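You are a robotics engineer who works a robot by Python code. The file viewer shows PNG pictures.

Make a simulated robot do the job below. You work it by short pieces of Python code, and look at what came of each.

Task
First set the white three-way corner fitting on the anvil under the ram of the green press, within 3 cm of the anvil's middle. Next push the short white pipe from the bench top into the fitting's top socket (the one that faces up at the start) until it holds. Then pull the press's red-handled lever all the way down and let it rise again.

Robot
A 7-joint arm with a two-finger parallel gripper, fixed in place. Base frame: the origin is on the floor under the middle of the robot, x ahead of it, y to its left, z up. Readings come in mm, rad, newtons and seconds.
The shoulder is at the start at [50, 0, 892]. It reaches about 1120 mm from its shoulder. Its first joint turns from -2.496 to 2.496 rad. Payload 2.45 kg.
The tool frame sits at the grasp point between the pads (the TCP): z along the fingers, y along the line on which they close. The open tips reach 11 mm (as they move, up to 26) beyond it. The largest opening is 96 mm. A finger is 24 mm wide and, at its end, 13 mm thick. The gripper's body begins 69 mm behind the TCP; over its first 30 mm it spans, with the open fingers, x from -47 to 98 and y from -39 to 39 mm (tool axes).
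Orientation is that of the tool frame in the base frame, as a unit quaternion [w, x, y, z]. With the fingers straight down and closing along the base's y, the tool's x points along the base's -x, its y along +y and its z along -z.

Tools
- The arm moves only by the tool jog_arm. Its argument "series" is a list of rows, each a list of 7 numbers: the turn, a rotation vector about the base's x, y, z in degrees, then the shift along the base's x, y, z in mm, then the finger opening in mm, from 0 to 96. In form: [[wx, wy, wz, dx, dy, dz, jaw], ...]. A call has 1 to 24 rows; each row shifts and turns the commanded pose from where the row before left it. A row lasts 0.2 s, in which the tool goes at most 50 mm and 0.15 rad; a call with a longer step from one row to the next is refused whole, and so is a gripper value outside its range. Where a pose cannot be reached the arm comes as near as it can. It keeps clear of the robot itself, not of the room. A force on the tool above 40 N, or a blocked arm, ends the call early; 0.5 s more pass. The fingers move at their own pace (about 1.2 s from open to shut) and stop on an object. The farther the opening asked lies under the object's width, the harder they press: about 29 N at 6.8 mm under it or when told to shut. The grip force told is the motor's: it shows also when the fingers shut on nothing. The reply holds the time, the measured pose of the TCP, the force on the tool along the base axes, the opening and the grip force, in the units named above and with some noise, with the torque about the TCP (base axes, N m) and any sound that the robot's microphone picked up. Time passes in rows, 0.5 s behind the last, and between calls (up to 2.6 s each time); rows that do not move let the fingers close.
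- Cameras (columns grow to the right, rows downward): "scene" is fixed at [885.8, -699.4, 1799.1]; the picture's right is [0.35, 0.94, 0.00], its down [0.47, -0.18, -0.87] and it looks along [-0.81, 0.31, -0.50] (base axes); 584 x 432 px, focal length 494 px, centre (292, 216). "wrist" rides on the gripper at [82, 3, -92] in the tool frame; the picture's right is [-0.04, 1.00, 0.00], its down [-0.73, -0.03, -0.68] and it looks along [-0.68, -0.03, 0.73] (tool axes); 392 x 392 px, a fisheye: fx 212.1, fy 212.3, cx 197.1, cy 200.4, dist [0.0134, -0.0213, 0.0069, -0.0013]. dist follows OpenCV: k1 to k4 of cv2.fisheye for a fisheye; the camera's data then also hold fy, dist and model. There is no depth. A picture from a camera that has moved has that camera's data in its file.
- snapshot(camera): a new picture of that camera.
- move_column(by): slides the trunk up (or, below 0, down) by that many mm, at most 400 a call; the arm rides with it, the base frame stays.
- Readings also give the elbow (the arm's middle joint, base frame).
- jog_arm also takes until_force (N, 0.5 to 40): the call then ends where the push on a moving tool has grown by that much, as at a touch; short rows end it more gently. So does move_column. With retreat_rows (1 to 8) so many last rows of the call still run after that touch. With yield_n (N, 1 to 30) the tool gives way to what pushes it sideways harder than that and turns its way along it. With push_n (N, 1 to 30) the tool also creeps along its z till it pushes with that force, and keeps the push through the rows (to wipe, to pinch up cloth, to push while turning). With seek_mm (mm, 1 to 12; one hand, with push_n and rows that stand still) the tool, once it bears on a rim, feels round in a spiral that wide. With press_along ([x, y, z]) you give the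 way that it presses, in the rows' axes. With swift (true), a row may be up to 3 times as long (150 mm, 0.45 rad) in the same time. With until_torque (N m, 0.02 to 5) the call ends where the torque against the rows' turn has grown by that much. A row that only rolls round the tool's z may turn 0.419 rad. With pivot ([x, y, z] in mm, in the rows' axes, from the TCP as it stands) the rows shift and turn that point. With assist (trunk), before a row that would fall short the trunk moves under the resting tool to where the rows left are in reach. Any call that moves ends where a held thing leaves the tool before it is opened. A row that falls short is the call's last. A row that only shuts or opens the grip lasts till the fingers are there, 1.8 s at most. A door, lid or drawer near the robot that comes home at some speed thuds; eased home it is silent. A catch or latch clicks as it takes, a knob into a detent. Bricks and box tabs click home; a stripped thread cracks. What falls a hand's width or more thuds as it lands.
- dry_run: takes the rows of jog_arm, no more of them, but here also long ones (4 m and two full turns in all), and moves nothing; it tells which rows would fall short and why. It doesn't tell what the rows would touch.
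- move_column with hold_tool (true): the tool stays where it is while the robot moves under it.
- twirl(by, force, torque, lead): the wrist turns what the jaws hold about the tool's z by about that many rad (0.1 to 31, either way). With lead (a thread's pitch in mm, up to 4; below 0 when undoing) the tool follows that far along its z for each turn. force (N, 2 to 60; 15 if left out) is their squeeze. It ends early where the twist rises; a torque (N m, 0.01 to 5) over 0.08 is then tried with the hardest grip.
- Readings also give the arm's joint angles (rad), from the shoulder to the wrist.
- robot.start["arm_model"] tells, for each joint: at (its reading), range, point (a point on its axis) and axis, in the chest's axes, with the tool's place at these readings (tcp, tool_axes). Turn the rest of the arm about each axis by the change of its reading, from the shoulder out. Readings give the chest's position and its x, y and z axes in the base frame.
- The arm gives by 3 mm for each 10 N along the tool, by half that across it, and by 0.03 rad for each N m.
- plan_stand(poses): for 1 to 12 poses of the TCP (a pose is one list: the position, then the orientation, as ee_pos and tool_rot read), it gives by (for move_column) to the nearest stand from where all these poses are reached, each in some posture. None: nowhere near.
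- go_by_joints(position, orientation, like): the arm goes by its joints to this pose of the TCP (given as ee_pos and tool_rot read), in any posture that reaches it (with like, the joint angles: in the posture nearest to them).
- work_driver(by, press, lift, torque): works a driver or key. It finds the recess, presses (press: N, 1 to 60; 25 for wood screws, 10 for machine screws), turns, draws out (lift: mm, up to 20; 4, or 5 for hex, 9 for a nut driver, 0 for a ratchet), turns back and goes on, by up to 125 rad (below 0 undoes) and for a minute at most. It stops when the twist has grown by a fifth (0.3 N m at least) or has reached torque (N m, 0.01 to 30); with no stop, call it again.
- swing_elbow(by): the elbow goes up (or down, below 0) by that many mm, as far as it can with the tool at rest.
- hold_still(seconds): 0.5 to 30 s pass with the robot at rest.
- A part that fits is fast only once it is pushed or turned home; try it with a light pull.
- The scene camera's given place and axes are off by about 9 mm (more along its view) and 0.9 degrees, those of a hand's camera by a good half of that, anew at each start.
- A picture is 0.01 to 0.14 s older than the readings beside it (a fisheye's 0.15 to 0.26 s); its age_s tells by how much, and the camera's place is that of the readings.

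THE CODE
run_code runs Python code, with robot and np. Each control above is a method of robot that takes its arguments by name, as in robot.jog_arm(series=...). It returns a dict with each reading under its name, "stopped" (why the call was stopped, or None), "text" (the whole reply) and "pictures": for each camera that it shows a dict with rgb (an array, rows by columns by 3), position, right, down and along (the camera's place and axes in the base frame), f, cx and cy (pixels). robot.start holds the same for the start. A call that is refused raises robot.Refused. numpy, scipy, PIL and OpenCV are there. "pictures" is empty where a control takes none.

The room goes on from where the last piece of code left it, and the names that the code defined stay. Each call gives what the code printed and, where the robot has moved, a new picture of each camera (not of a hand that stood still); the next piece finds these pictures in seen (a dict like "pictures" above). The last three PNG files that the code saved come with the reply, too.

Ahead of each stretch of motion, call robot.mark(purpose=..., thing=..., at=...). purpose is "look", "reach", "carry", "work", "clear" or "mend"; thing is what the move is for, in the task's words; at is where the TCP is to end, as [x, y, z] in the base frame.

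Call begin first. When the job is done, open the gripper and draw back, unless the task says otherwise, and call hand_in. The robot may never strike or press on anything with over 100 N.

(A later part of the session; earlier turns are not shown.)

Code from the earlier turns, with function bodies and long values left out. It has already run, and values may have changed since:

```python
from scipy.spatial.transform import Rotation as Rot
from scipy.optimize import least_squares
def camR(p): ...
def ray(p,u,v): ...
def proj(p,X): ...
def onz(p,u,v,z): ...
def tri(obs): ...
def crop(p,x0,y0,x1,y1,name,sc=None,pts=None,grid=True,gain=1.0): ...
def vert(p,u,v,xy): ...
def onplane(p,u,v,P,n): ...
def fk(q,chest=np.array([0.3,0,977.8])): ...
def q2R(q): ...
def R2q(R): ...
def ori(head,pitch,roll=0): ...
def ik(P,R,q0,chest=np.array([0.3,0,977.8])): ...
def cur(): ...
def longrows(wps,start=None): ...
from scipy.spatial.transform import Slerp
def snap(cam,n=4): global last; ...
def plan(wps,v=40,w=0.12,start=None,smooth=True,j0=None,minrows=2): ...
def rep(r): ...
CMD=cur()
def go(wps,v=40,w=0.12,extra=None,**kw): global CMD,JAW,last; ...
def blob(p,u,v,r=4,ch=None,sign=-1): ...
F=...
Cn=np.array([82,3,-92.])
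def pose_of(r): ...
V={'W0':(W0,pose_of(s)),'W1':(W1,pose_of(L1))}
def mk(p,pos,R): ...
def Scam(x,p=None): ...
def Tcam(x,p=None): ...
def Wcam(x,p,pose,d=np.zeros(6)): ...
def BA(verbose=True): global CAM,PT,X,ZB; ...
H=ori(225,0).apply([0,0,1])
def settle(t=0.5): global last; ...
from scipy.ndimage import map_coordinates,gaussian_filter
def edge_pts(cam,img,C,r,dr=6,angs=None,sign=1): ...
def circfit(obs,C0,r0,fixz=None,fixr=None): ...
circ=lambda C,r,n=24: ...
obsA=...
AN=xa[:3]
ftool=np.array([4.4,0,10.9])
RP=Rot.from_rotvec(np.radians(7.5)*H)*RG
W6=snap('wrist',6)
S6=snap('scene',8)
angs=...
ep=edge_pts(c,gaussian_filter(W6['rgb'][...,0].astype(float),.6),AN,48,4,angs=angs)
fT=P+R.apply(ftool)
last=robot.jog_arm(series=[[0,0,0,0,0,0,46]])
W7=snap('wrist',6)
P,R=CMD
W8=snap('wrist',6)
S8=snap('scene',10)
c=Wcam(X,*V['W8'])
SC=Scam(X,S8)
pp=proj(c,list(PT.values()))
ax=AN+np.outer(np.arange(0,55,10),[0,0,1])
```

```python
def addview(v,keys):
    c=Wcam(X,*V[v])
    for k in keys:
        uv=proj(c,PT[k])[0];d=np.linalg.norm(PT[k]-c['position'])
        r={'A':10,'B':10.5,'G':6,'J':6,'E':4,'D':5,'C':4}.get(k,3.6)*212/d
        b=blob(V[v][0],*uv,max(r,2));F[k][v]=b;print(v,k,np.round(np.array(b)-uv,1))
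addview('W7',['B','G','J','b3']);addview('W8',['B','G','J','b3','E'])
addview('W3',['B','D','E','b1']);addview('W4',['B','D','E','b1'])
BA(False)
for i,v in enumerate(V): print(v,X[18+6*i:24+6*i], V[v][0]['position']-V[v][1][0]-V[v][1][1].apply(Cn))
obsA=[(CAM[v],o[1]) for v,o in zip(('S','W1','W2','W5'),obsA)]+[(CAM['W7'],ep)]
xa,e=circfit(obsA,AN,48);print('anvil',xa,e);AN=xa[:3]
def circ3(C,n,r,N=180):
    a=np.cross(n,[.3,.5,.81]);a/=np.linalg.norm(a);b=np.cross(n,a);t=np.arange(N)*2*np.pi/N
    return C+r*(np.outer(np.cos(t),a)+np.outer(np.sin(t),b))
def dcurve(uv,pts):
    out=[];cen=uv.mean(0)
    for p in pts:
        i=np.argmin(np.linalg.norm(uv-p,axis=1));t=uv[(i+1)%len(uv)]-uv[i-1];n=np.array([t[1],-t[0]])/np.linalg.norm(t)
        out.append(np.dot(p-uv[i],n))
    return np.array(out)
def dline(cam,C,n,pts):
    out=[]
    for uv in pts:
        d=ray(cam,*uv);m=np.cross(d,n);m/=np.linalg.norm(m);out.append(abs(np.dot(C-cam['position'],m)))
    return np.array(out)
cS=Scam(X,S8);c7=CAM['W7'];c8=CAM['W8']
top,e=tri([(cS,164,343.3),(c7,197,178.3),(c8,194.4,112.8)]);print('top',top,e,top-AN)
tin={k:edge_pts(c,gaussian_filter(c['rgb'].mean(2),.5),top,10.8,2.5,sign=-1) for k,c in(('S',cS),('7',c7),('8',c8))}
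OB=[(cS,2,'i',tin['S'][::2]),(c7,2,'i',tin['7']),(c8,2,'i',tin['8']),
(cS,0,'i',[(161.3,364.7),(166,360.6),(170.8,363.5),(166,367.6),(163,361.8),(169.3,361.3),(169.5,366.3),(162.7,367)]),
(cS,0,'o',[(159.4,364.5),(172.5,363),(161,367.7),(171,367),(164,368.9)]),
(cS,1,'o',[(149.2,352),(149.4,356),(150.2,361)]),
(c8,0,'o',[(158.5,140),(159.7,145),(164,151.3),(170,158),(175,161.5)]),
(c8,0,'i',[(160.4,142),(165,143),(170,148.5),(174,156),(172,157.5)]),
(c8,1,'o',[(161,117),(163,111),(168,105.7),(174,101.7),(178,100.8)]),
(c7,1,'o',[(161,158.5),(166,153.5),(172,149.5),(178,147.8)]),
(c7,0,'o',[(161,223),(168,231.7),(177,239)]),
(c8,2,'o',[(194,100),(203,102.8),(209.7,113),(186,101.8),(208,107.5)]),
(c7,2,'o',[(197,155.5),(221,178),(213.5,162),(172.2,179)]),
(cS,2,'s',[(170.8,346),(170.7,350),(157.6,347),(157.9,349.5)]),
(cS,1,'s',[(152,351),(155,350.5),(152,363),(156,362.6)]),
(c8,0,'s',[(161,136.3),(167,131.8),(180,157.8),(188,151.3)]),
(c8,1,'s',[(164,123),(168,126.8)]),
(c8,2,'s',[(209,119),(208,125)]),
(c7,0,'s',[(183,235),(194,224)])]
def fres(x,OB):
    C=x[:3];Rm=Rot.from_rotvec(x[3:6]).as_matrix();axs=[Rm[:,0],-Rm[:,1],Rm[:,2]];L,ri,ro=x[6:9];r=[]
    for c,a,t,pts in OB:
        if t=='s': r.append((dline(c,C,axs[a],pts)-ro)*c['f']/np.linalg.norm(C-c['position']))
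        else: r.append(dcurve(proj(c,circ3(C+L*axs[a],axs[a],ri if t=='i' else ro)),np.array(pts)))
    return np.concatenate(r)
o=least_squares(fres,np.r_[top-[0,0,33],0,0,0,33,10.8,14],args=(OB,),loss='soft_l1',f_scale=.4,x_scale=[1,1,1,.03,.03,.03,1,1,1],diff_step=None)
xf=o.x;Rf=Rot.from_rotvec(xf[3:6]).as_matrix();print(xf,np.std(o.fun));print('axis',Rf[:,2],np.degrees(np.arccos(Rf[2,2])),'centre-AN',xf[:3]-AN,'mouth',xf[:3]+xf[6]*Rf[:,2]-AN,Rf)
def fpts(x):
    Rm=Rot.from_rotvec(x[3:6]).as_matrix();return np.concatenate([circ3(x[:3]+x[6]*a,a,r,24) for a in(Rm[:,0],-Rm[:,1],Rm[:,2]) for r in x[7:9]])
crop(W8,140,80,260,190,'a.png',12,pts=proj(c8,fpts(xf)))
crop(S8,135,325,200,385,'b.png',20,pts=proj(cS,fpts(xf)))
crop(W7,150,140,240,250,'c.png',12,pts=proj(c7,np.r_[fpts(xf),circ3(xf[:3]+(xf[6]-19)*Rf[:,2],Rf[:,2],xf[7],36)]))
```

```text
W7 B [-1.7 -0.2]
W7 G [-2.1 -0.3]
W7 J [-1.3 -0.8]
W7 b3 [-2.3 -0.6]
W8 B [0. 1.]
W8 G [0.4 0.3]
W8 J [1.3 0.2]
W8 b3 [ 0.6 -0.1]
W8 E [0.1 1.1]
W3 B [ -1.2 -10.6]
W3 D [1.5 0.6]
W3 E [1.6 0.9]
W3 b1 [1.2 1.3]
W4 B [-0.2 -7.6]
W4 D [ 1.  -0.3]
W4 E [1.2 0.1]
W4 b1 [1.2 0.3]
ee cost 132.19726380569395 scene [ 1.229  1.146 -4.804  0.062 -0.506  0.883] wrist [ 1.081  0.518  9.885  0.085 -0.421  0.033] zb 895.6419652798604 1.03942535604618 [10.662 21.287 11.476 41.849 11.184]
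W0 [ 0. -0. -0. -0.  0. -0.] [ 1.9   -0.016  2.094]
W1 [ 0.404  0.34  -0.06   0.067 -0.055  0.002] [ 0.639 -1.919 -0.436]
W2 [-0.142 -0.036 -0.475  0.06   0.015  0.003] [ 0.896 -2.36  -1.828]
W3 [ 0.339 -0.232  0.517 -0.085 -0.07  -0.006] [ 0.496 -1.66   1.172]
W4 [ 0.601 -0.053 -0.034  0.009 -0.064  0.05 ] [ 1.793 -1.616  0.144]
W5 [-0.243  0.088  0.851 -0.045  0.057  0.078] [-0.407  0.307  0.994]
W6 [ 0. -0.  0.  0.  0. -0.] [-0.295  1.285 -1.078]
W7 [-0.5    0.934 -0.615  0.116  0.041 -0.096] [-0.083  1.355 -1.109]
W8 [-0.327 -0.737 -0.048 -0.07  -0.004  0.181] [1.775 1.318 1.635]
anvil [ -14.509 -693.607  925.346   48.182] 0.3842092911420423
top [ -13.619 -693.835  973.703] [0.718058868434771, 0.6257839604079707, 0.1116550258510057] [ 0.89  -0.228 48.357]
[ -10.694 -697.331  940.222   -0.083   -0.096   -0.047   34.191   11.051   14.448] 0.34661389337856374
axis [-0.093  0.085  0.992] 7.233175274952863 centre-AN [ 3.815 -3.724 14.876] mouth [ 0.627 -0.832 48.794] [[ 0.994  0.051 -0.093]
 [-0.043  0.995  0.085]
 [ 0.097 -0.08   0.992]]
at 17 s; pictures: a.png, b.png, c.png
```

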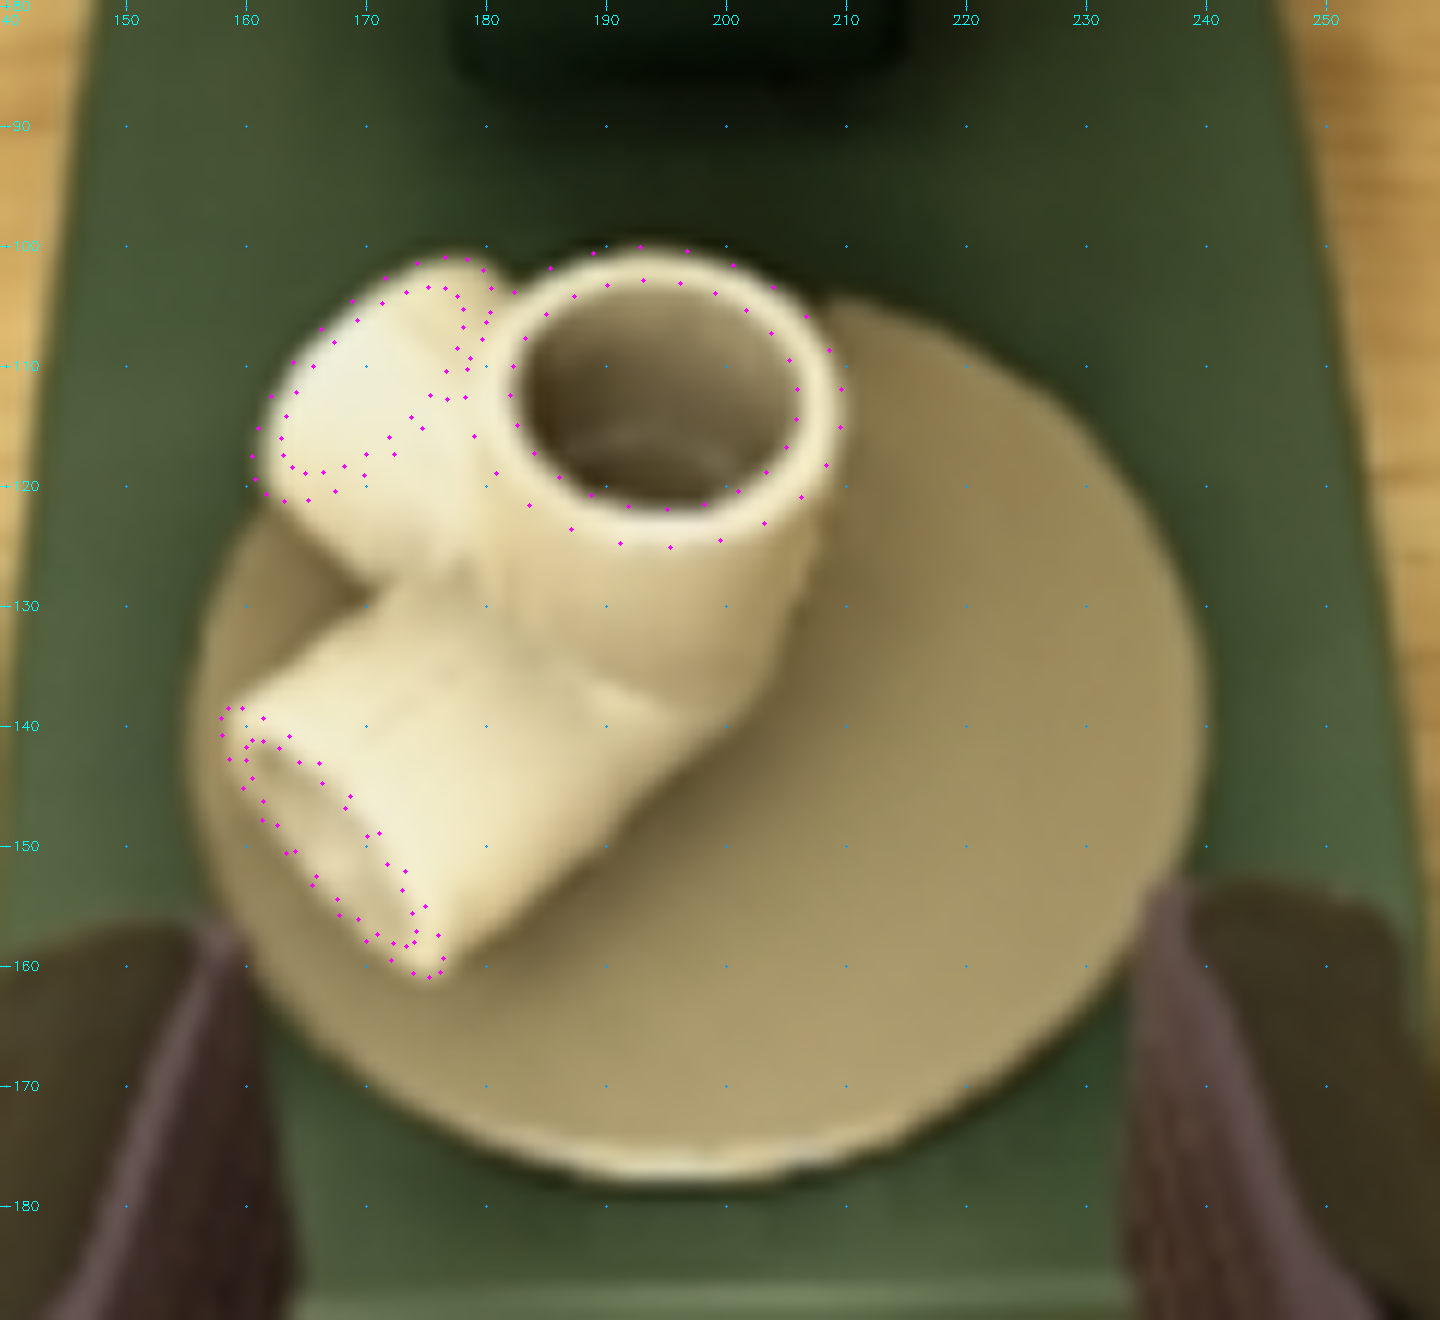

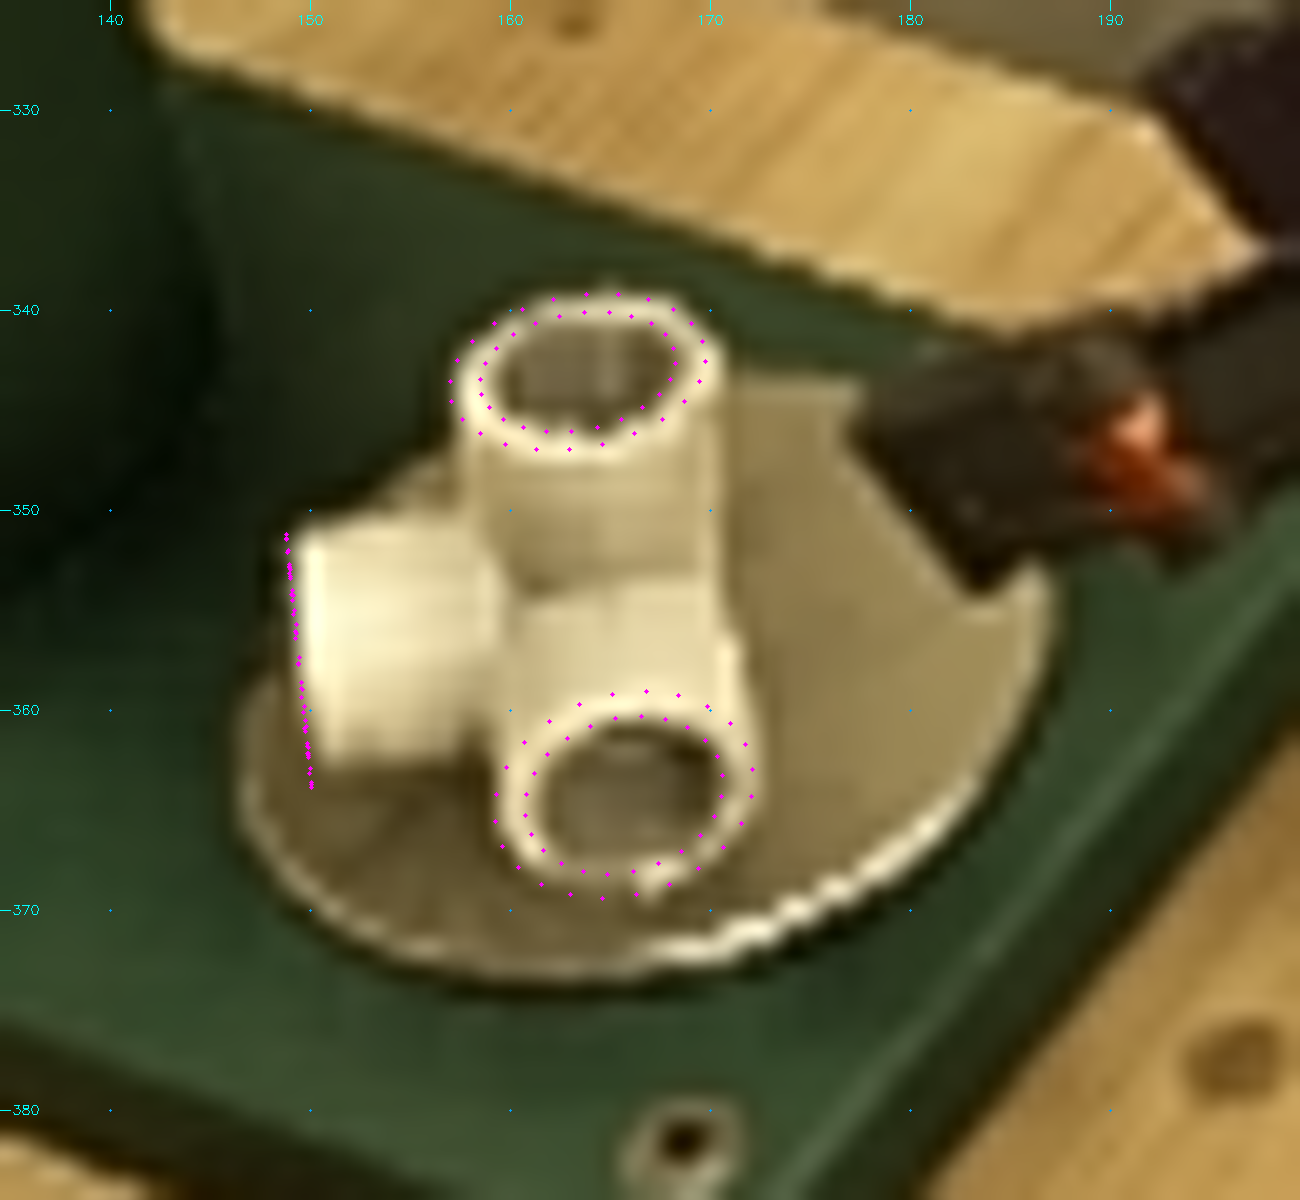

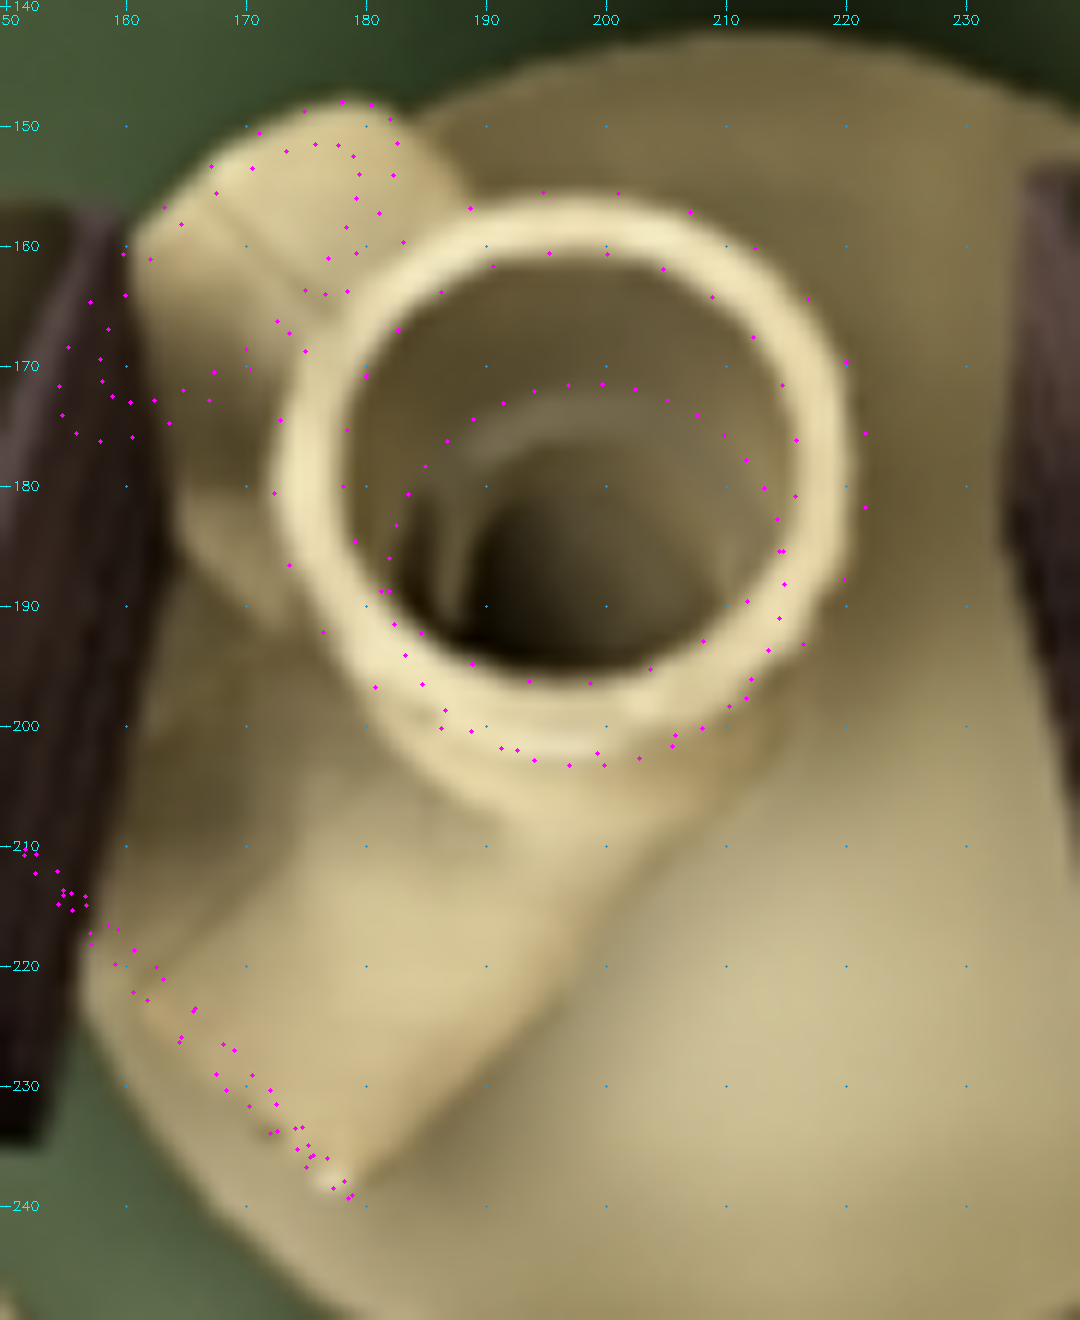

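```python
del F['B']['W3'],F['B']['W4'];BA(False)
e1=onz(CAM['W1'],176,125.3,ZB+10.6);e2=(onz(CAM['W1'],88.7,134.3,ZB+10.6)+onz(CAM['W2'],30.5,194.8,ZB+10.6))/2
print(e1,onz(CAM['W4'],113.5,229.5,ZB+10.6),e2,np.linalg.norm(e1-e2))
u=(e1-e2)/np.linalg.norm(e1-e2);hp=np.degrees(np.arctan2(u[1],u[0]));print(hp)
GP=e2+70*u;GP[2]=ZB+28;RPp=ori(hp,90)
mid=Slerp([0,1],Rot.concatenate([CMD[1],RPp]))(0.6)
wps=[([165,-545,1025],mid,46),(GP+[0,0,55],RPp,46)]
print(robot.dry_run(series=plan(wps,w=.135,start=CMD))['text'])
robot.mark(purpose='reach',thing='short white pipe',at=GP.round().tolist())
go(wps,w=.135)
W9=snap('wrist',6);V['W9']=(W9,pose_of(last));c=Wcam(X,*V['W9'])
pp=proj(c,list(PT.values()))
crop(W9,90,0,310,320,'a.png',5,pts=np.r_[pp,proj(c,circ3(e1,u,10.65,24)),proj(c,circ3(e2,u,10.65,24))])
```

```text
ee cost 38.76933969337888 scene [ 0.699  1.224 -5.943  0.087 -0.494  0.905] wrist [ 0.916  0.876  9.979  0.33  -0.345 -0.004] zb 895.3623123802195 1.0335097726901525 [10.909 21.568 11.467 42.008 11.126]
[ 148.684 -462.312  905.962] [ 149.221 -462.208  905.962] [ 255.313 -570.094  905.962] 151.61421616558454
134.69175862929234
every row is in reach
{'time_s': 20.3, 'stopped': None, 'ee_pos': [205.7, -518.2, 978.9], 'tool_rot': [0.001, 0.384, 0.923, -0.001], 'ft_force': [0.6, 0.1, -0.5], 'torque': [-0.03, -0.02, 0.02], 'gripper_width': 45.6, 'gripper_force': 0.0, 'joint angles': [1.115, 0.185, 0.145, 0.34, -0.264, 0.407, -0.389], 'chest position': [0.3, -0.1, 977.8]}
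rows 16 err [-0.383  2.131  0.538] [-0.15  -0.062  0.13 ]
at 20 s; pictures: scene, wrist, a.png
```

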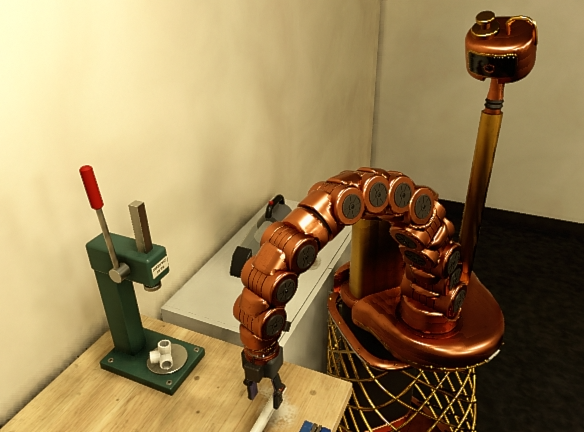

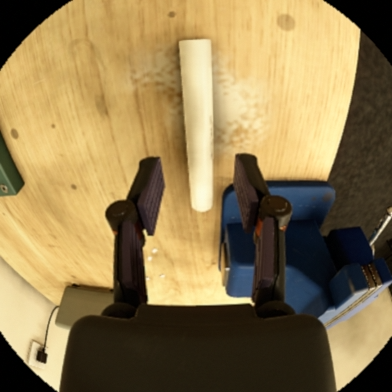

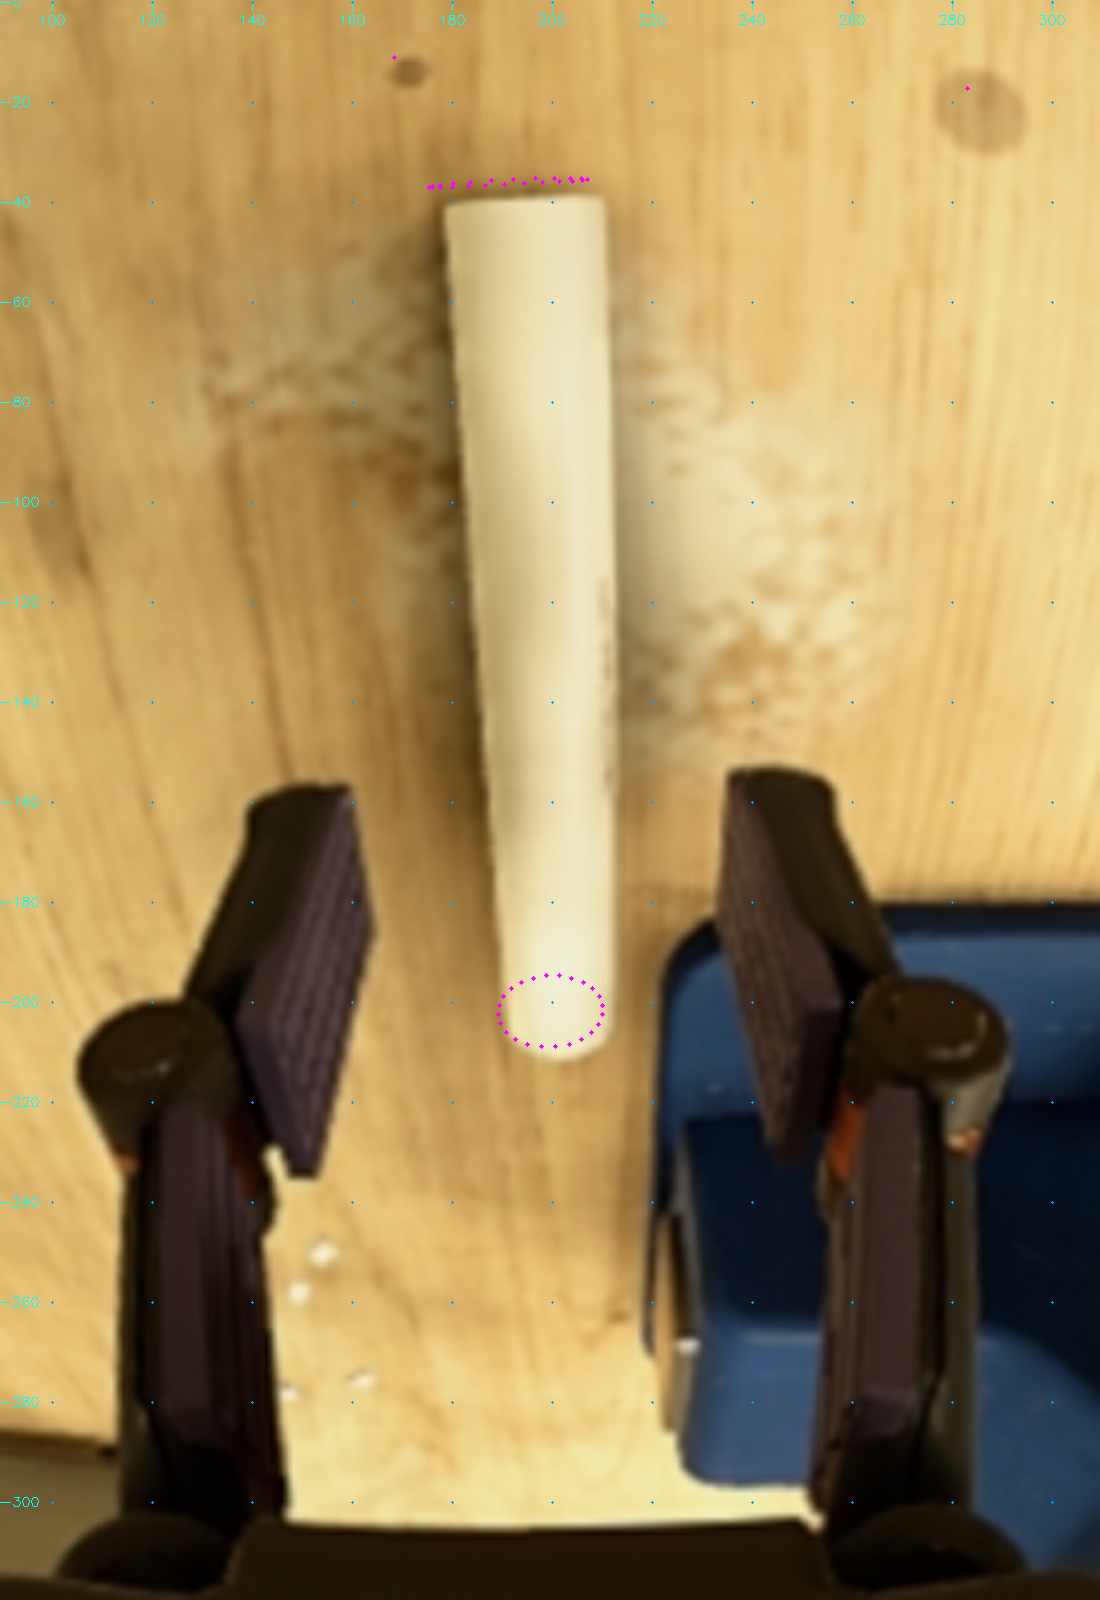

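```python
F['A']['W9']=blob(W9,285.5,22,13);F['C']['W9']=blob(W9,171,14,6)
F['E']['W9']=blob(W9,53.5,125.5,3.5);F['D']['W9']=blob(W9,73.5,186.5,4.5);F['B']['W9']=blob(W9,14,133,8)
print({k:F[k].get('W9') for k in F})
for MODE in('cam','ee'):
    BA(False)
    for i,v in enumerate(V): print(v,X[18+6*i:24+6*i], V[v][0]['position']-V[v][1][0]-V[v][1][1].apply(Cn))
crop(W9,0,100,120,220,'a.png',8,pts=proj(CAM['W9'],list(PT.values())))
```

```text
{'A': (285.16862339453496, 21.150193948797515), 'B': (13.749262289584873, 133.36737978673463), 'C': (171.1622702185911, 14.175568206509928), 'D': (73.3656841084227, 186.45621598318692), 'E': (52.766415725637806, 125.54015056461732), 'cor': None, 'b1': None, 'b2': None, 'fit': None, 'G': None, 'J': None, 'b3': None}
cam cost 52.02264743787355 scene [ 1.195 -1.673 -3.962 -0.074 -0.461  1.081] wrist [ 1.017  1.414  9.295  0.472 -0.424  0.196] zb 897.0553739175433 0.9722665880941118 [10.584 21.311 11.491 42.251 11.134]
W0 [ 0. -0.  0. -0. -0.  0.] [ 1.9   -0.016  2.094]
W1 [ 1.487  0.674 -0.451  0.196 -0.244 -0.024] [ 0.639 -1.919 -0.436]
W2 [-0.093  0.255  0.22  -0.019  0.018 -0.064] [ 0.896 -2.36  -1.828]
W3 [ 0.614 -0.147  0.318 -0.065 -0.024  0.061] [ 0.496 -1.66   1.172]
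W4 [-0.082 -0.084  0.171 -0.035 -0.002 -0.021] [ 1.793 -1.616  0.144]
W5 [ 0.592  0.227  0.294 -0.005 -0.033 -0.031] [-0.407  0.307  0.994]
W6 [ 0.  0. -0.  0.  0. -0.] [-0.295  1.285 -1.078]
W7 [ 0.233  0.121  0.594  0.014  0.018 -0.025] [-0.083  1.355 -1.109]
W8 [-1.491 -1.708 -0.67  -0.056  0.014  0.076] [1.775 1.318 1.635]
W9 [-2.092  0.52  -0.307  0.048  0.061  0.127] [ 0.574 -1.218 -0.882]
ee cost 47.50631532457288 scene [ 0.399  0.072 -6.358  0.055 -0.46   0.986] wrist [ 0.814  1.372  9.517  0.535 -0.333  0.022] zb 896.4777604077485 0.9655950754299769 [10.818 21.546 11.488 42.247 11.121]
W0 [-0.  0.  0.  0. -0.  0.] [ 1.9   -0.016  2.094]
W1 [ 1.249  0.555 -0.296  0.118 -0.186 -0.023] [ 0.639 -1.919 -0.436]
W2 [ 0.291 -0.112 -0.444  0.089 -0.051 -0.035] [ 0.896 -2.36  -1.828]
W3 [ 0.296 -0.514  1.039 -0.17  -0.018  0.022] [ 0.496 -1.66   1.172]
W4 [ 0.486 -0.291  0.38  -0.066 -0.014  0.075] [ 1.793 -1.616  0.144]
W5 [-0.181  0.068  0.751 -0.047  0.047  0.033] [-0.407  0.307  0.994]
W6 [-0.  0.  0. -0. -0. -0.] [-0.295  1.285 -1.078]
W7 [-0.55   0.975 -0.312  0.103  0.045 -0.079] [-0.083  1.355 -1.109]
W8 [-0.166 -0.737 -0.251 -0.054 -0.033  0.138] [1.775 1.318 1.635]
W9 [-1.775  0.377 -0.582  0.068  0.03   0.142] [ 0.574 -1.218 -0.882]
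at 20 s; pictures: a.png
```

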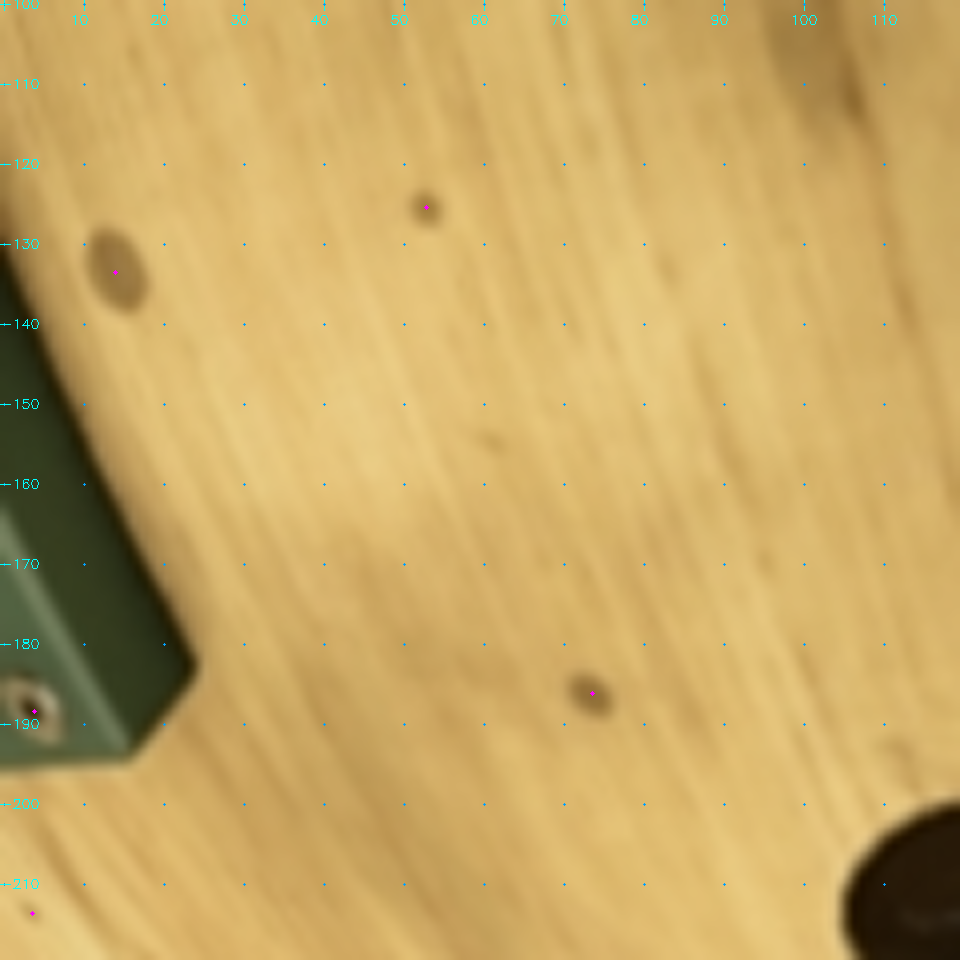

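```python
c=Wcam(X,*V['W9']);zl=ZB+0.6
e1=onz(c,194.5,40,zl+10.6);e2=onz(c,201.3,204.5,zl+10.6);u=(e1-e2)/np.linalg.norm(e1-e2);hp=np.degrees(np.arctan2(u[1],u[0]));P,R=cur()
print(R.inv().apply(e1-P),R.inv().apply(e2-P),hp,np.linalg.norm(e1-e2))
GP=e2+72*u;GP[2]=zl+29;off=P-CMD[0];off[2]=0;print(GP,off)
robot.mark(purpose='reach',thing='short white pipe',at=GP.round().tolist())
go([(GP-off*0.7,RPp,38)],v=16)
W10=snap('wrist',6);V['W10']=(W10,pose_of(last));c=Wcam(X,*V['W10'])
pp=proj(c,list(PT.values()))
crop(W10,0,0,392,320,'a.png',4,pts=np.r_[pp,proj(c,circ3(e1,u,10.65,24)),proj(c,circ3(e2,u,10.65,24))])
```

```text
[77.369  1.06  71.019] [-73.833   0.286  71.415] 134.52849850108254 151.2051340175154
[ 207.534 -519.226  926.078] [-0.383  2.131  0.   ]
{'time_s': 21.8, 'stopped': None, 'ee_pos': [205.9, -518.7, 925.3], 'tool_rot': [-0.001, 0.384, 0.923, 0.001], 'ft_force': [0.0, 0.0, 1.2], 'torque': [-0.03, 0.01, 0.0], 'gripper_width': 37.7, 'gripper_force': 0.1, 'joint angles': [1.126, 0.204, 0.148, 0.363, -0.276, 0.358, -0.375], 'chest position': [0.3, -0.1, 977.8]}
rows 6 err [-1.902  2.018 -0.778] [0.15  0.062 0.13 ]
at 22 s; pictures: scene, wrist, a.png
```

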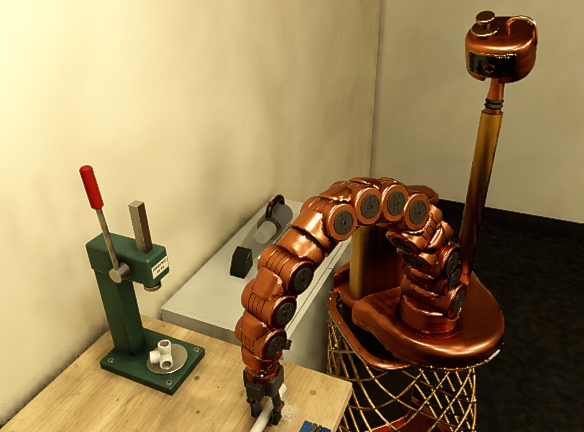

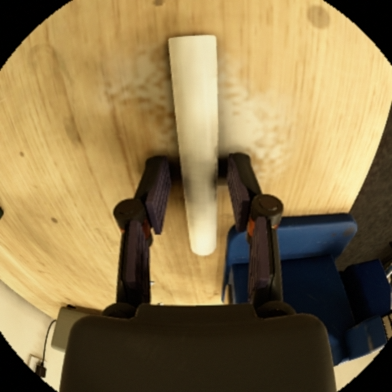

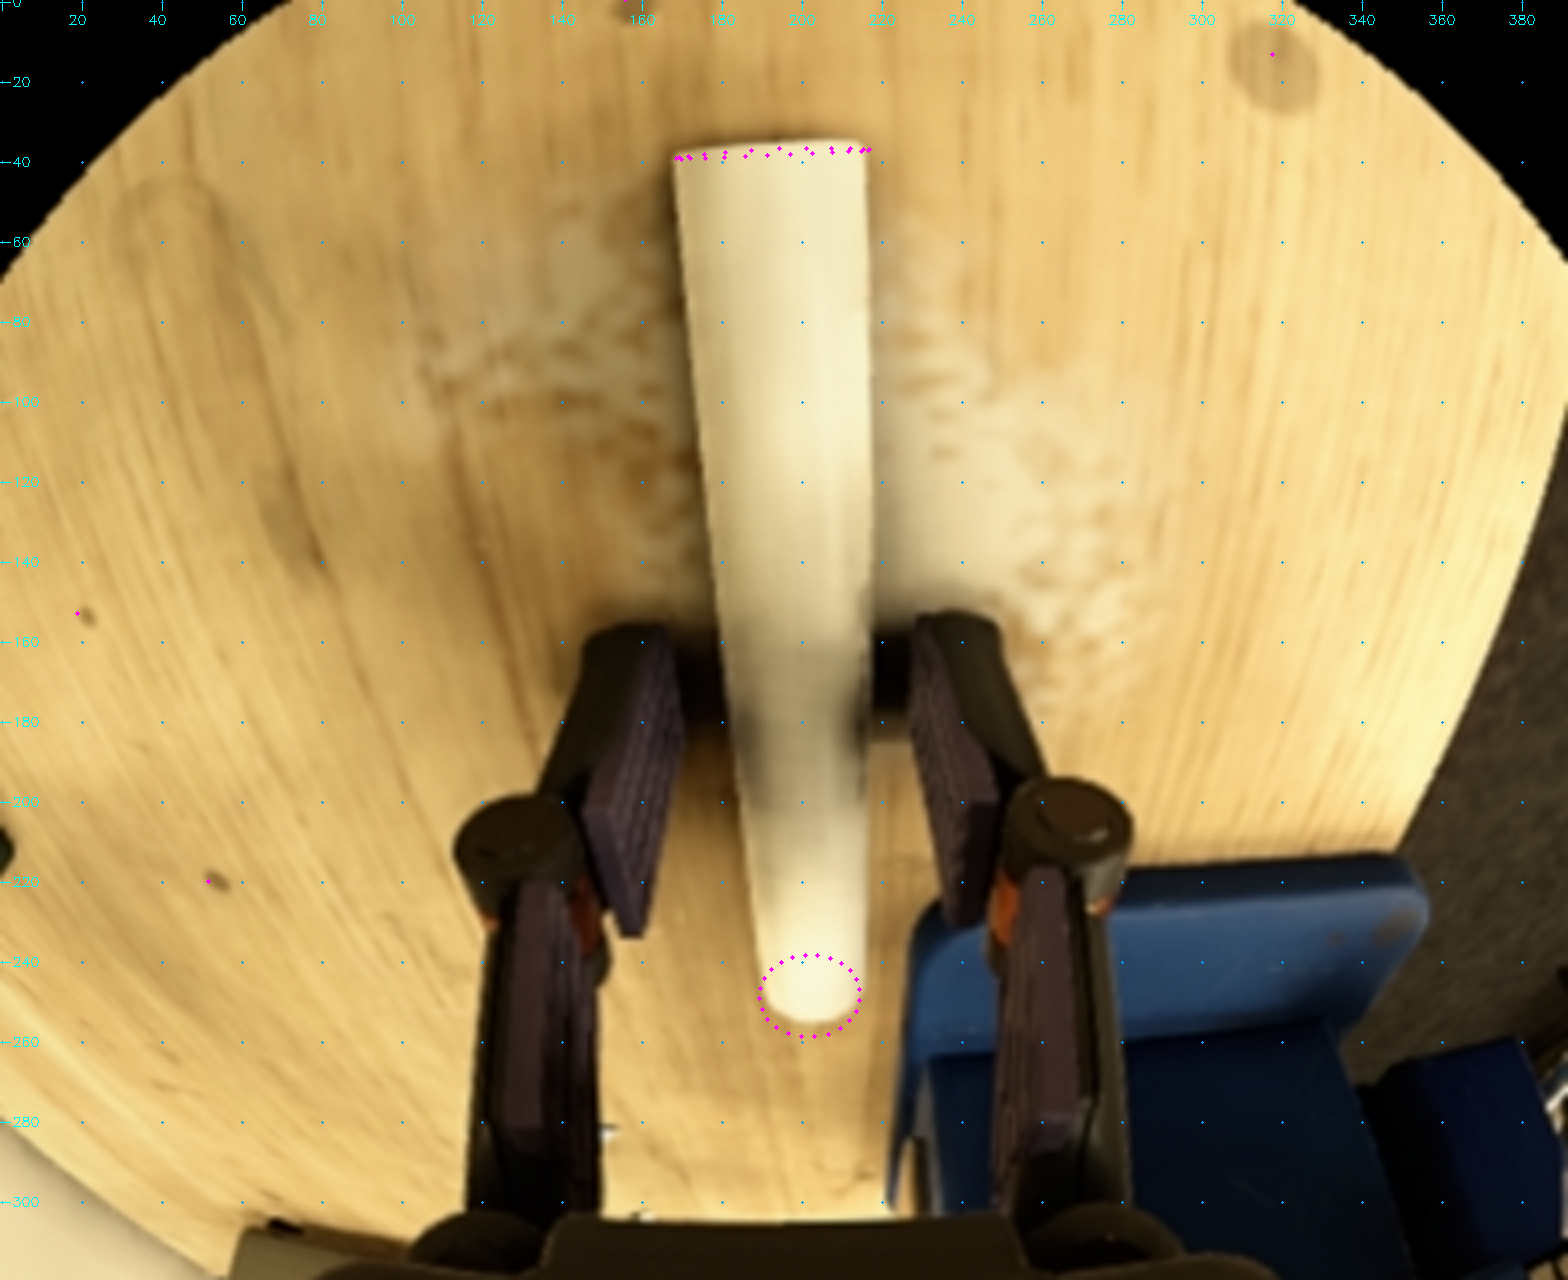

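```python
F['A']['W10']=blob(W10,318,16,15);F['E']['W10']=blob(W10,21,153.5,4);F['D']['W10']=blob(W10,54,219.5,4.5)
def local(v,obs=None,rs=.15):
    obs=obs or [(PT[k],F[k][v]) for k in F if v in F[k]]
    f=lambda d:np.r_[np.concatenate([proj(Wcam(X,*V[v],d),p)[0]-uv for p,uv in obs])/.4,d[:3]/3,d[3:]/rs]
    o=least_squares(f,np.zeros(6));return o.x,o.fun
d,r=local('W10');print(d,r);d9,r=local('W9');print(d9,r)
c9=Wcam(X,*V['W9'],d9);c10=Wcam(X,*V['W10'],d)
print('bench below tcp',cur()[0][2]+d[2]-ZB)
print(tri([(c9,201.7,212),(c10,202.8,254.8)]),ZB)
```

```text
[-1.576  0.265  1.488 -0.008  0.    -0.16 ] [ 0.062  0.377 -0.276  0.041 -0.249 -0.411 -0.525  0.088  0.496 -0.056  0.003 -1.068]
[-1.88   0.473 -0.727  0.041  0.014  0.165] [ 0.135 -0.381  0.284  0.655 -0.277 -0.034  0.336 -0.341 -0.027 -0.026 -0.627  0.158 -0.242  0.275  0.09   1.102]
bench below tcp 30.309859796958335
(array([ 259.433, -572.767,  913.425]), [0.026725106665597506, 0.0267251066654911]) 896.4777604077485
at 22 s; pictures: none, as the robot has not moved
```

```python
go([(CMD[0]+[0,0,-2],RPp,28)],extra=[[0,0,0,0,0,0,0],[0,0,0,0,0,0,0]])
W11=snap('wrist',6);V['W11']=(W11,pose_of(last))
addview('W11',['A','E','D'])
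d,r=local('W11');print(d,r,'bench below tcp',cur()[0][2]+d[2]-ZB)
crop(W11,110,20,290,280,'a.png',5)
```

```text
{'time_s': 23.0, 'stopped': None, 'ee_pos': [205.5, -518.7, 925.8], 'tool_rot': [0.0, 0.384, 0.923, 0.0], 'ft_force': [0.1, 0.2, 7.8], 'torque': [0.08, -0.02, 0.01], 'gripper_width': 20.8, 'gripper_force': 28.8, 'joint angles': [1.127, 0.204, 0.148, 0.363, -0.276, 0.358, -0.377], 'chest position': [0.2, 0.1, 977.8]}
['mean force: [-0.02, 0.1, 8.57]']
rows 4 err [-2.302  2.018  1.722] [-0.   -0.    0.13]
W11 A [26.7 -7.3]
W11 E [1.6 1.5]
W11 D [1.5 0.9]
[ -3.758 -11.941  -9.292  -0.541   0.007  -0.579] [-1.795  2.9    3.643  5.554 -4.848 -6.797 -1.253 -3.98  -3.097 -3.604  0.048 -3.862] bench below tcp 20.030683935153434
at 23 s; pictures: scene, wrist, a.png
```

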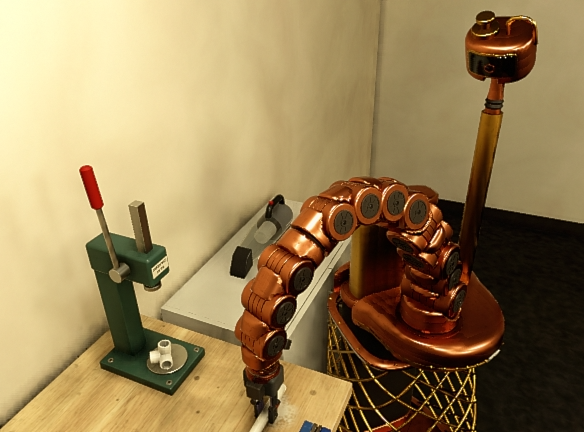

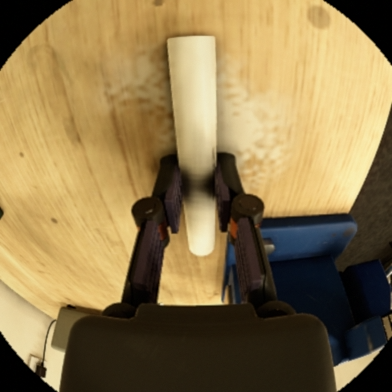

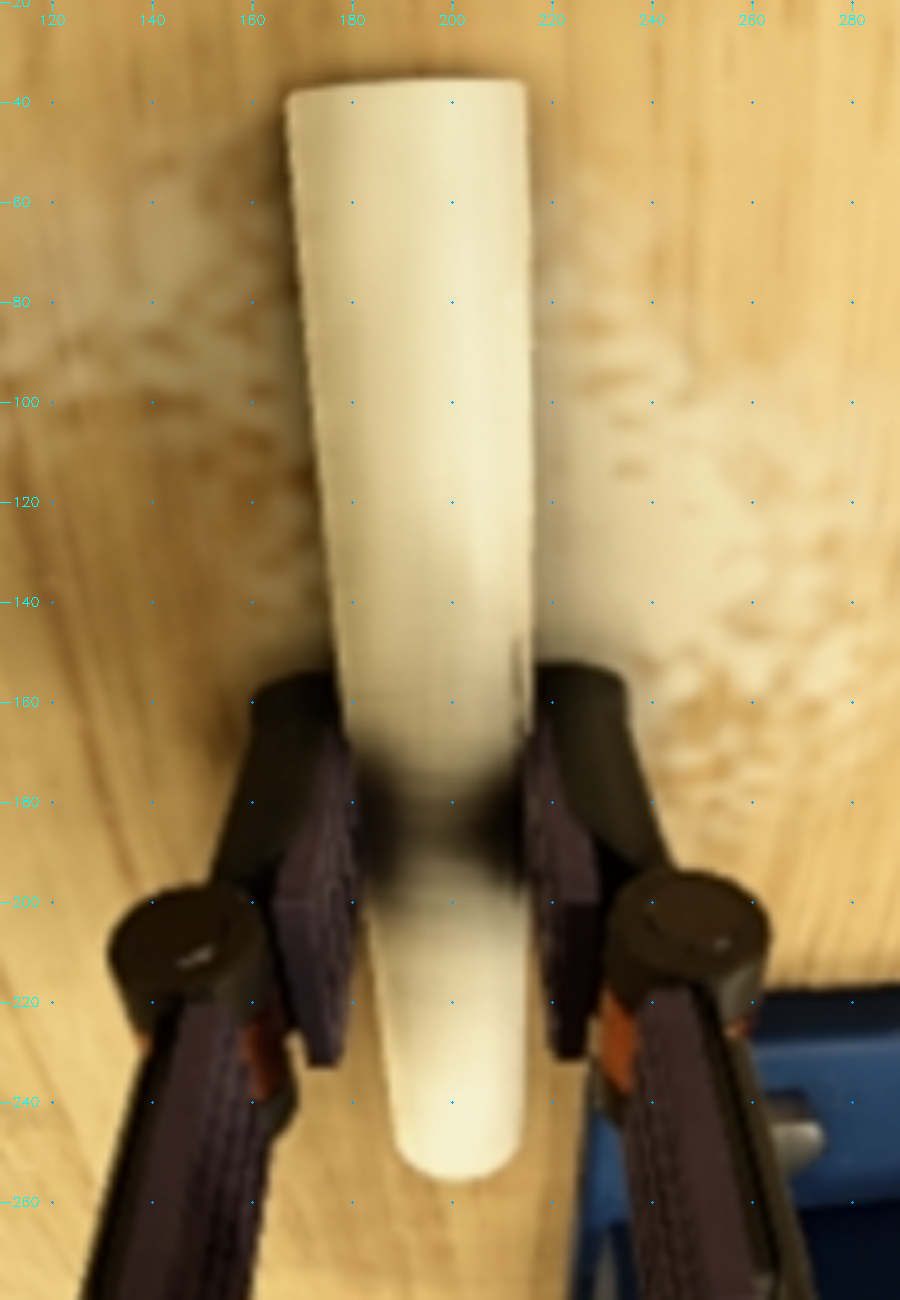

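```python
for k in 'AED': del F[k]['W11']
axs=Rf[:,2]/np.linalg.norm(Rf[:,2]);MO=xf[:3]+xf[6]*axs
zt=H-axs*np.dot(H,axs);zt/=np.linalg.norm(zt);RI=Rot.from_matrix(np.c_[axs,np.cross(zt,axs),zt])
pe=np.array([-69.5,0,19.7])
TI=MO-RI.apply(pe);print(TI)
sl=Slerp([0,1],Rot.concatenate([RPp,RI]))
PRE=TI+8*axs-65*H
wps=[(CMD[0]+[-2,2,30],RPp,0),([175,-525,1010],sl(.3),0),([100,-575,1050],sl(.75),0),(PRE,RI,0)]
rows=plan(wps,w=.12,v=25,start=CMD);print(len(rows),robot.dry_run(series=rows[:24])['text'])
P,R=CMD
for r in rows:
    P=P+r[3:6];R=Rot.from_rotvec(np.radians(r[:3]))*R
    w=P+R.apply([0,0,-212]);le=P+R.apply(pe)
    print(P.round(),'low end z',round(le[2]-ZB),'e',round(le@[.707,-.707,0]),'wrist e',round(w@[.707,-.707,0]),round(w[2]))
```

```text
[  -6.445 -674.62  1043.207]
21 every row is in reach
[ 207. -520.  932.] low end z 16 e 584 wrist e 514 1144
[ 206. -519.  949.] low end z 33 e 582 wrist e 513 1161
[ 201. -520.  962.] low end z 43 e 578 wrist e 520 1174
[ 196. -521.  973.] low end z 49 e 573 wrist e 528 1182
[ 190. -522.  983.] low end z 55 e 568 wrist e 536 1188
[ 184. -523.  994.] low end z 61 e 562 wrist e 542 1192
[ 178. -524. 1004.] low end z 67 e 556 wrist e 547 1195
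[ 171. -528. 1012.] low end z 71 e 550 wrist e 550 1194
[ 162. -534. 1017.] low end z 72 e 544 wrist e 552 1188
[ 152. -540. 1022.] low end z 73 e 538 wrist e 553 1181
[ 143. -546. 1027.] low end z 74 e 532 wrist e 552 1172
[ 134. -553. 1032.] low end z 76 e 525 wrist e 549 1163
[ 124. -559. 1037.] low end z 78 e 519 wrist e 545 1152
[ 115. -565. 1042.] low end z 81 e 513 wrist e 538 1141
[ 106. -571. 1047.] low end z 84 e 506 wrist e 530 1130
[  94. -580. 1050.] low end z 85 e 500 wrist e 521 1117
[  81. -592. 1050.] low end z 85 e 495 wrist e 511 1100
[  67. -604. 1051.] low end z 84 e 490 wrist e 499 1084
[  53. -615. 1051.] low end z 85 e 485 wrist e 486 1068
[  43. -624. 1051.] low end z 85 e 482 wrist e 476 1057
[  39. -628. 1051.] low end z 86 e 480 wrist e 471 1052
at 23 s; pictures: scene, wrist
```

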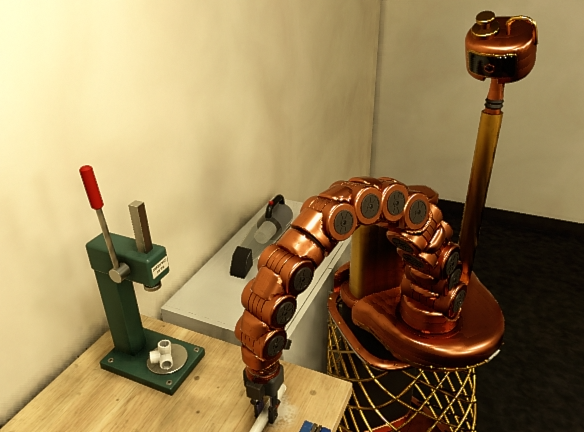

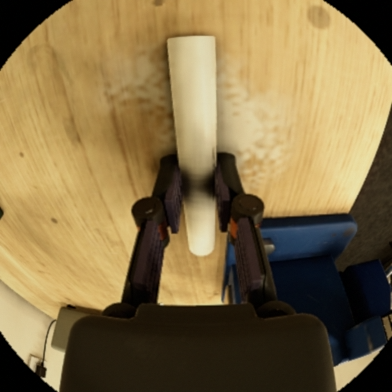

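```python
robot.mark(purpose='carry',thing='short white pipe',at=(TI+8*axs).round().tolist())
go(wps,w=.12,v=25,extra=[[0,0,0,0,0,0,0]]*2)
W12=snap('wrist',6);S12=snap('scene',10);V['W12']=(W12,pose_of(last));c=Wcam(X,*V['W12']);SC=Scam(X,S12);P,R=cur()
def pipepts(P,R,pe=pe,L=149): return np.r_[circ3(P+R.apply(pe),R.apply([1,0,0]),10.65,24),circ3(P+R.apply(pe+[L,0,0]),R.apply([1,0,0]),10.65,24)]
crop(W12,100,0,300,300,'a.png',5,pts=proj(c,np.r_[fpts(xf),pipepts(P,R),circ(AN,48),list(PT.values())]))
crop(S12,130,260,230,390,'b.png',12,pts=proj(SC,pipepts(P,R)))
```

```text
{'time_s': 27.9, 'stopped': None, 'ee_pos': [36.0, -626.9, 1051.3], 'tool_rot': [-0.634, -0.231, 0.669, -0.311], 'ft_force': [-0.6, -0.5, -1.2], 'torque': [-0.03, -0.01, -0.02], 'gripper_width': 20.8, 'gripper_force': 28.7, 'joint angles': [1.497, 0.206, -0.578, 0.461, -1.051, 0.283, -0.41], 'chest position': [0.2, -0.1, 978.0]}
['mean force: [-0.54, 0.37, -0.22]']
rows 23 err [-2.771  1.081  0.156] [-0.054  0.258  0.135]
at 28 s; pictures: scene, wrist, a.png, b.png
```

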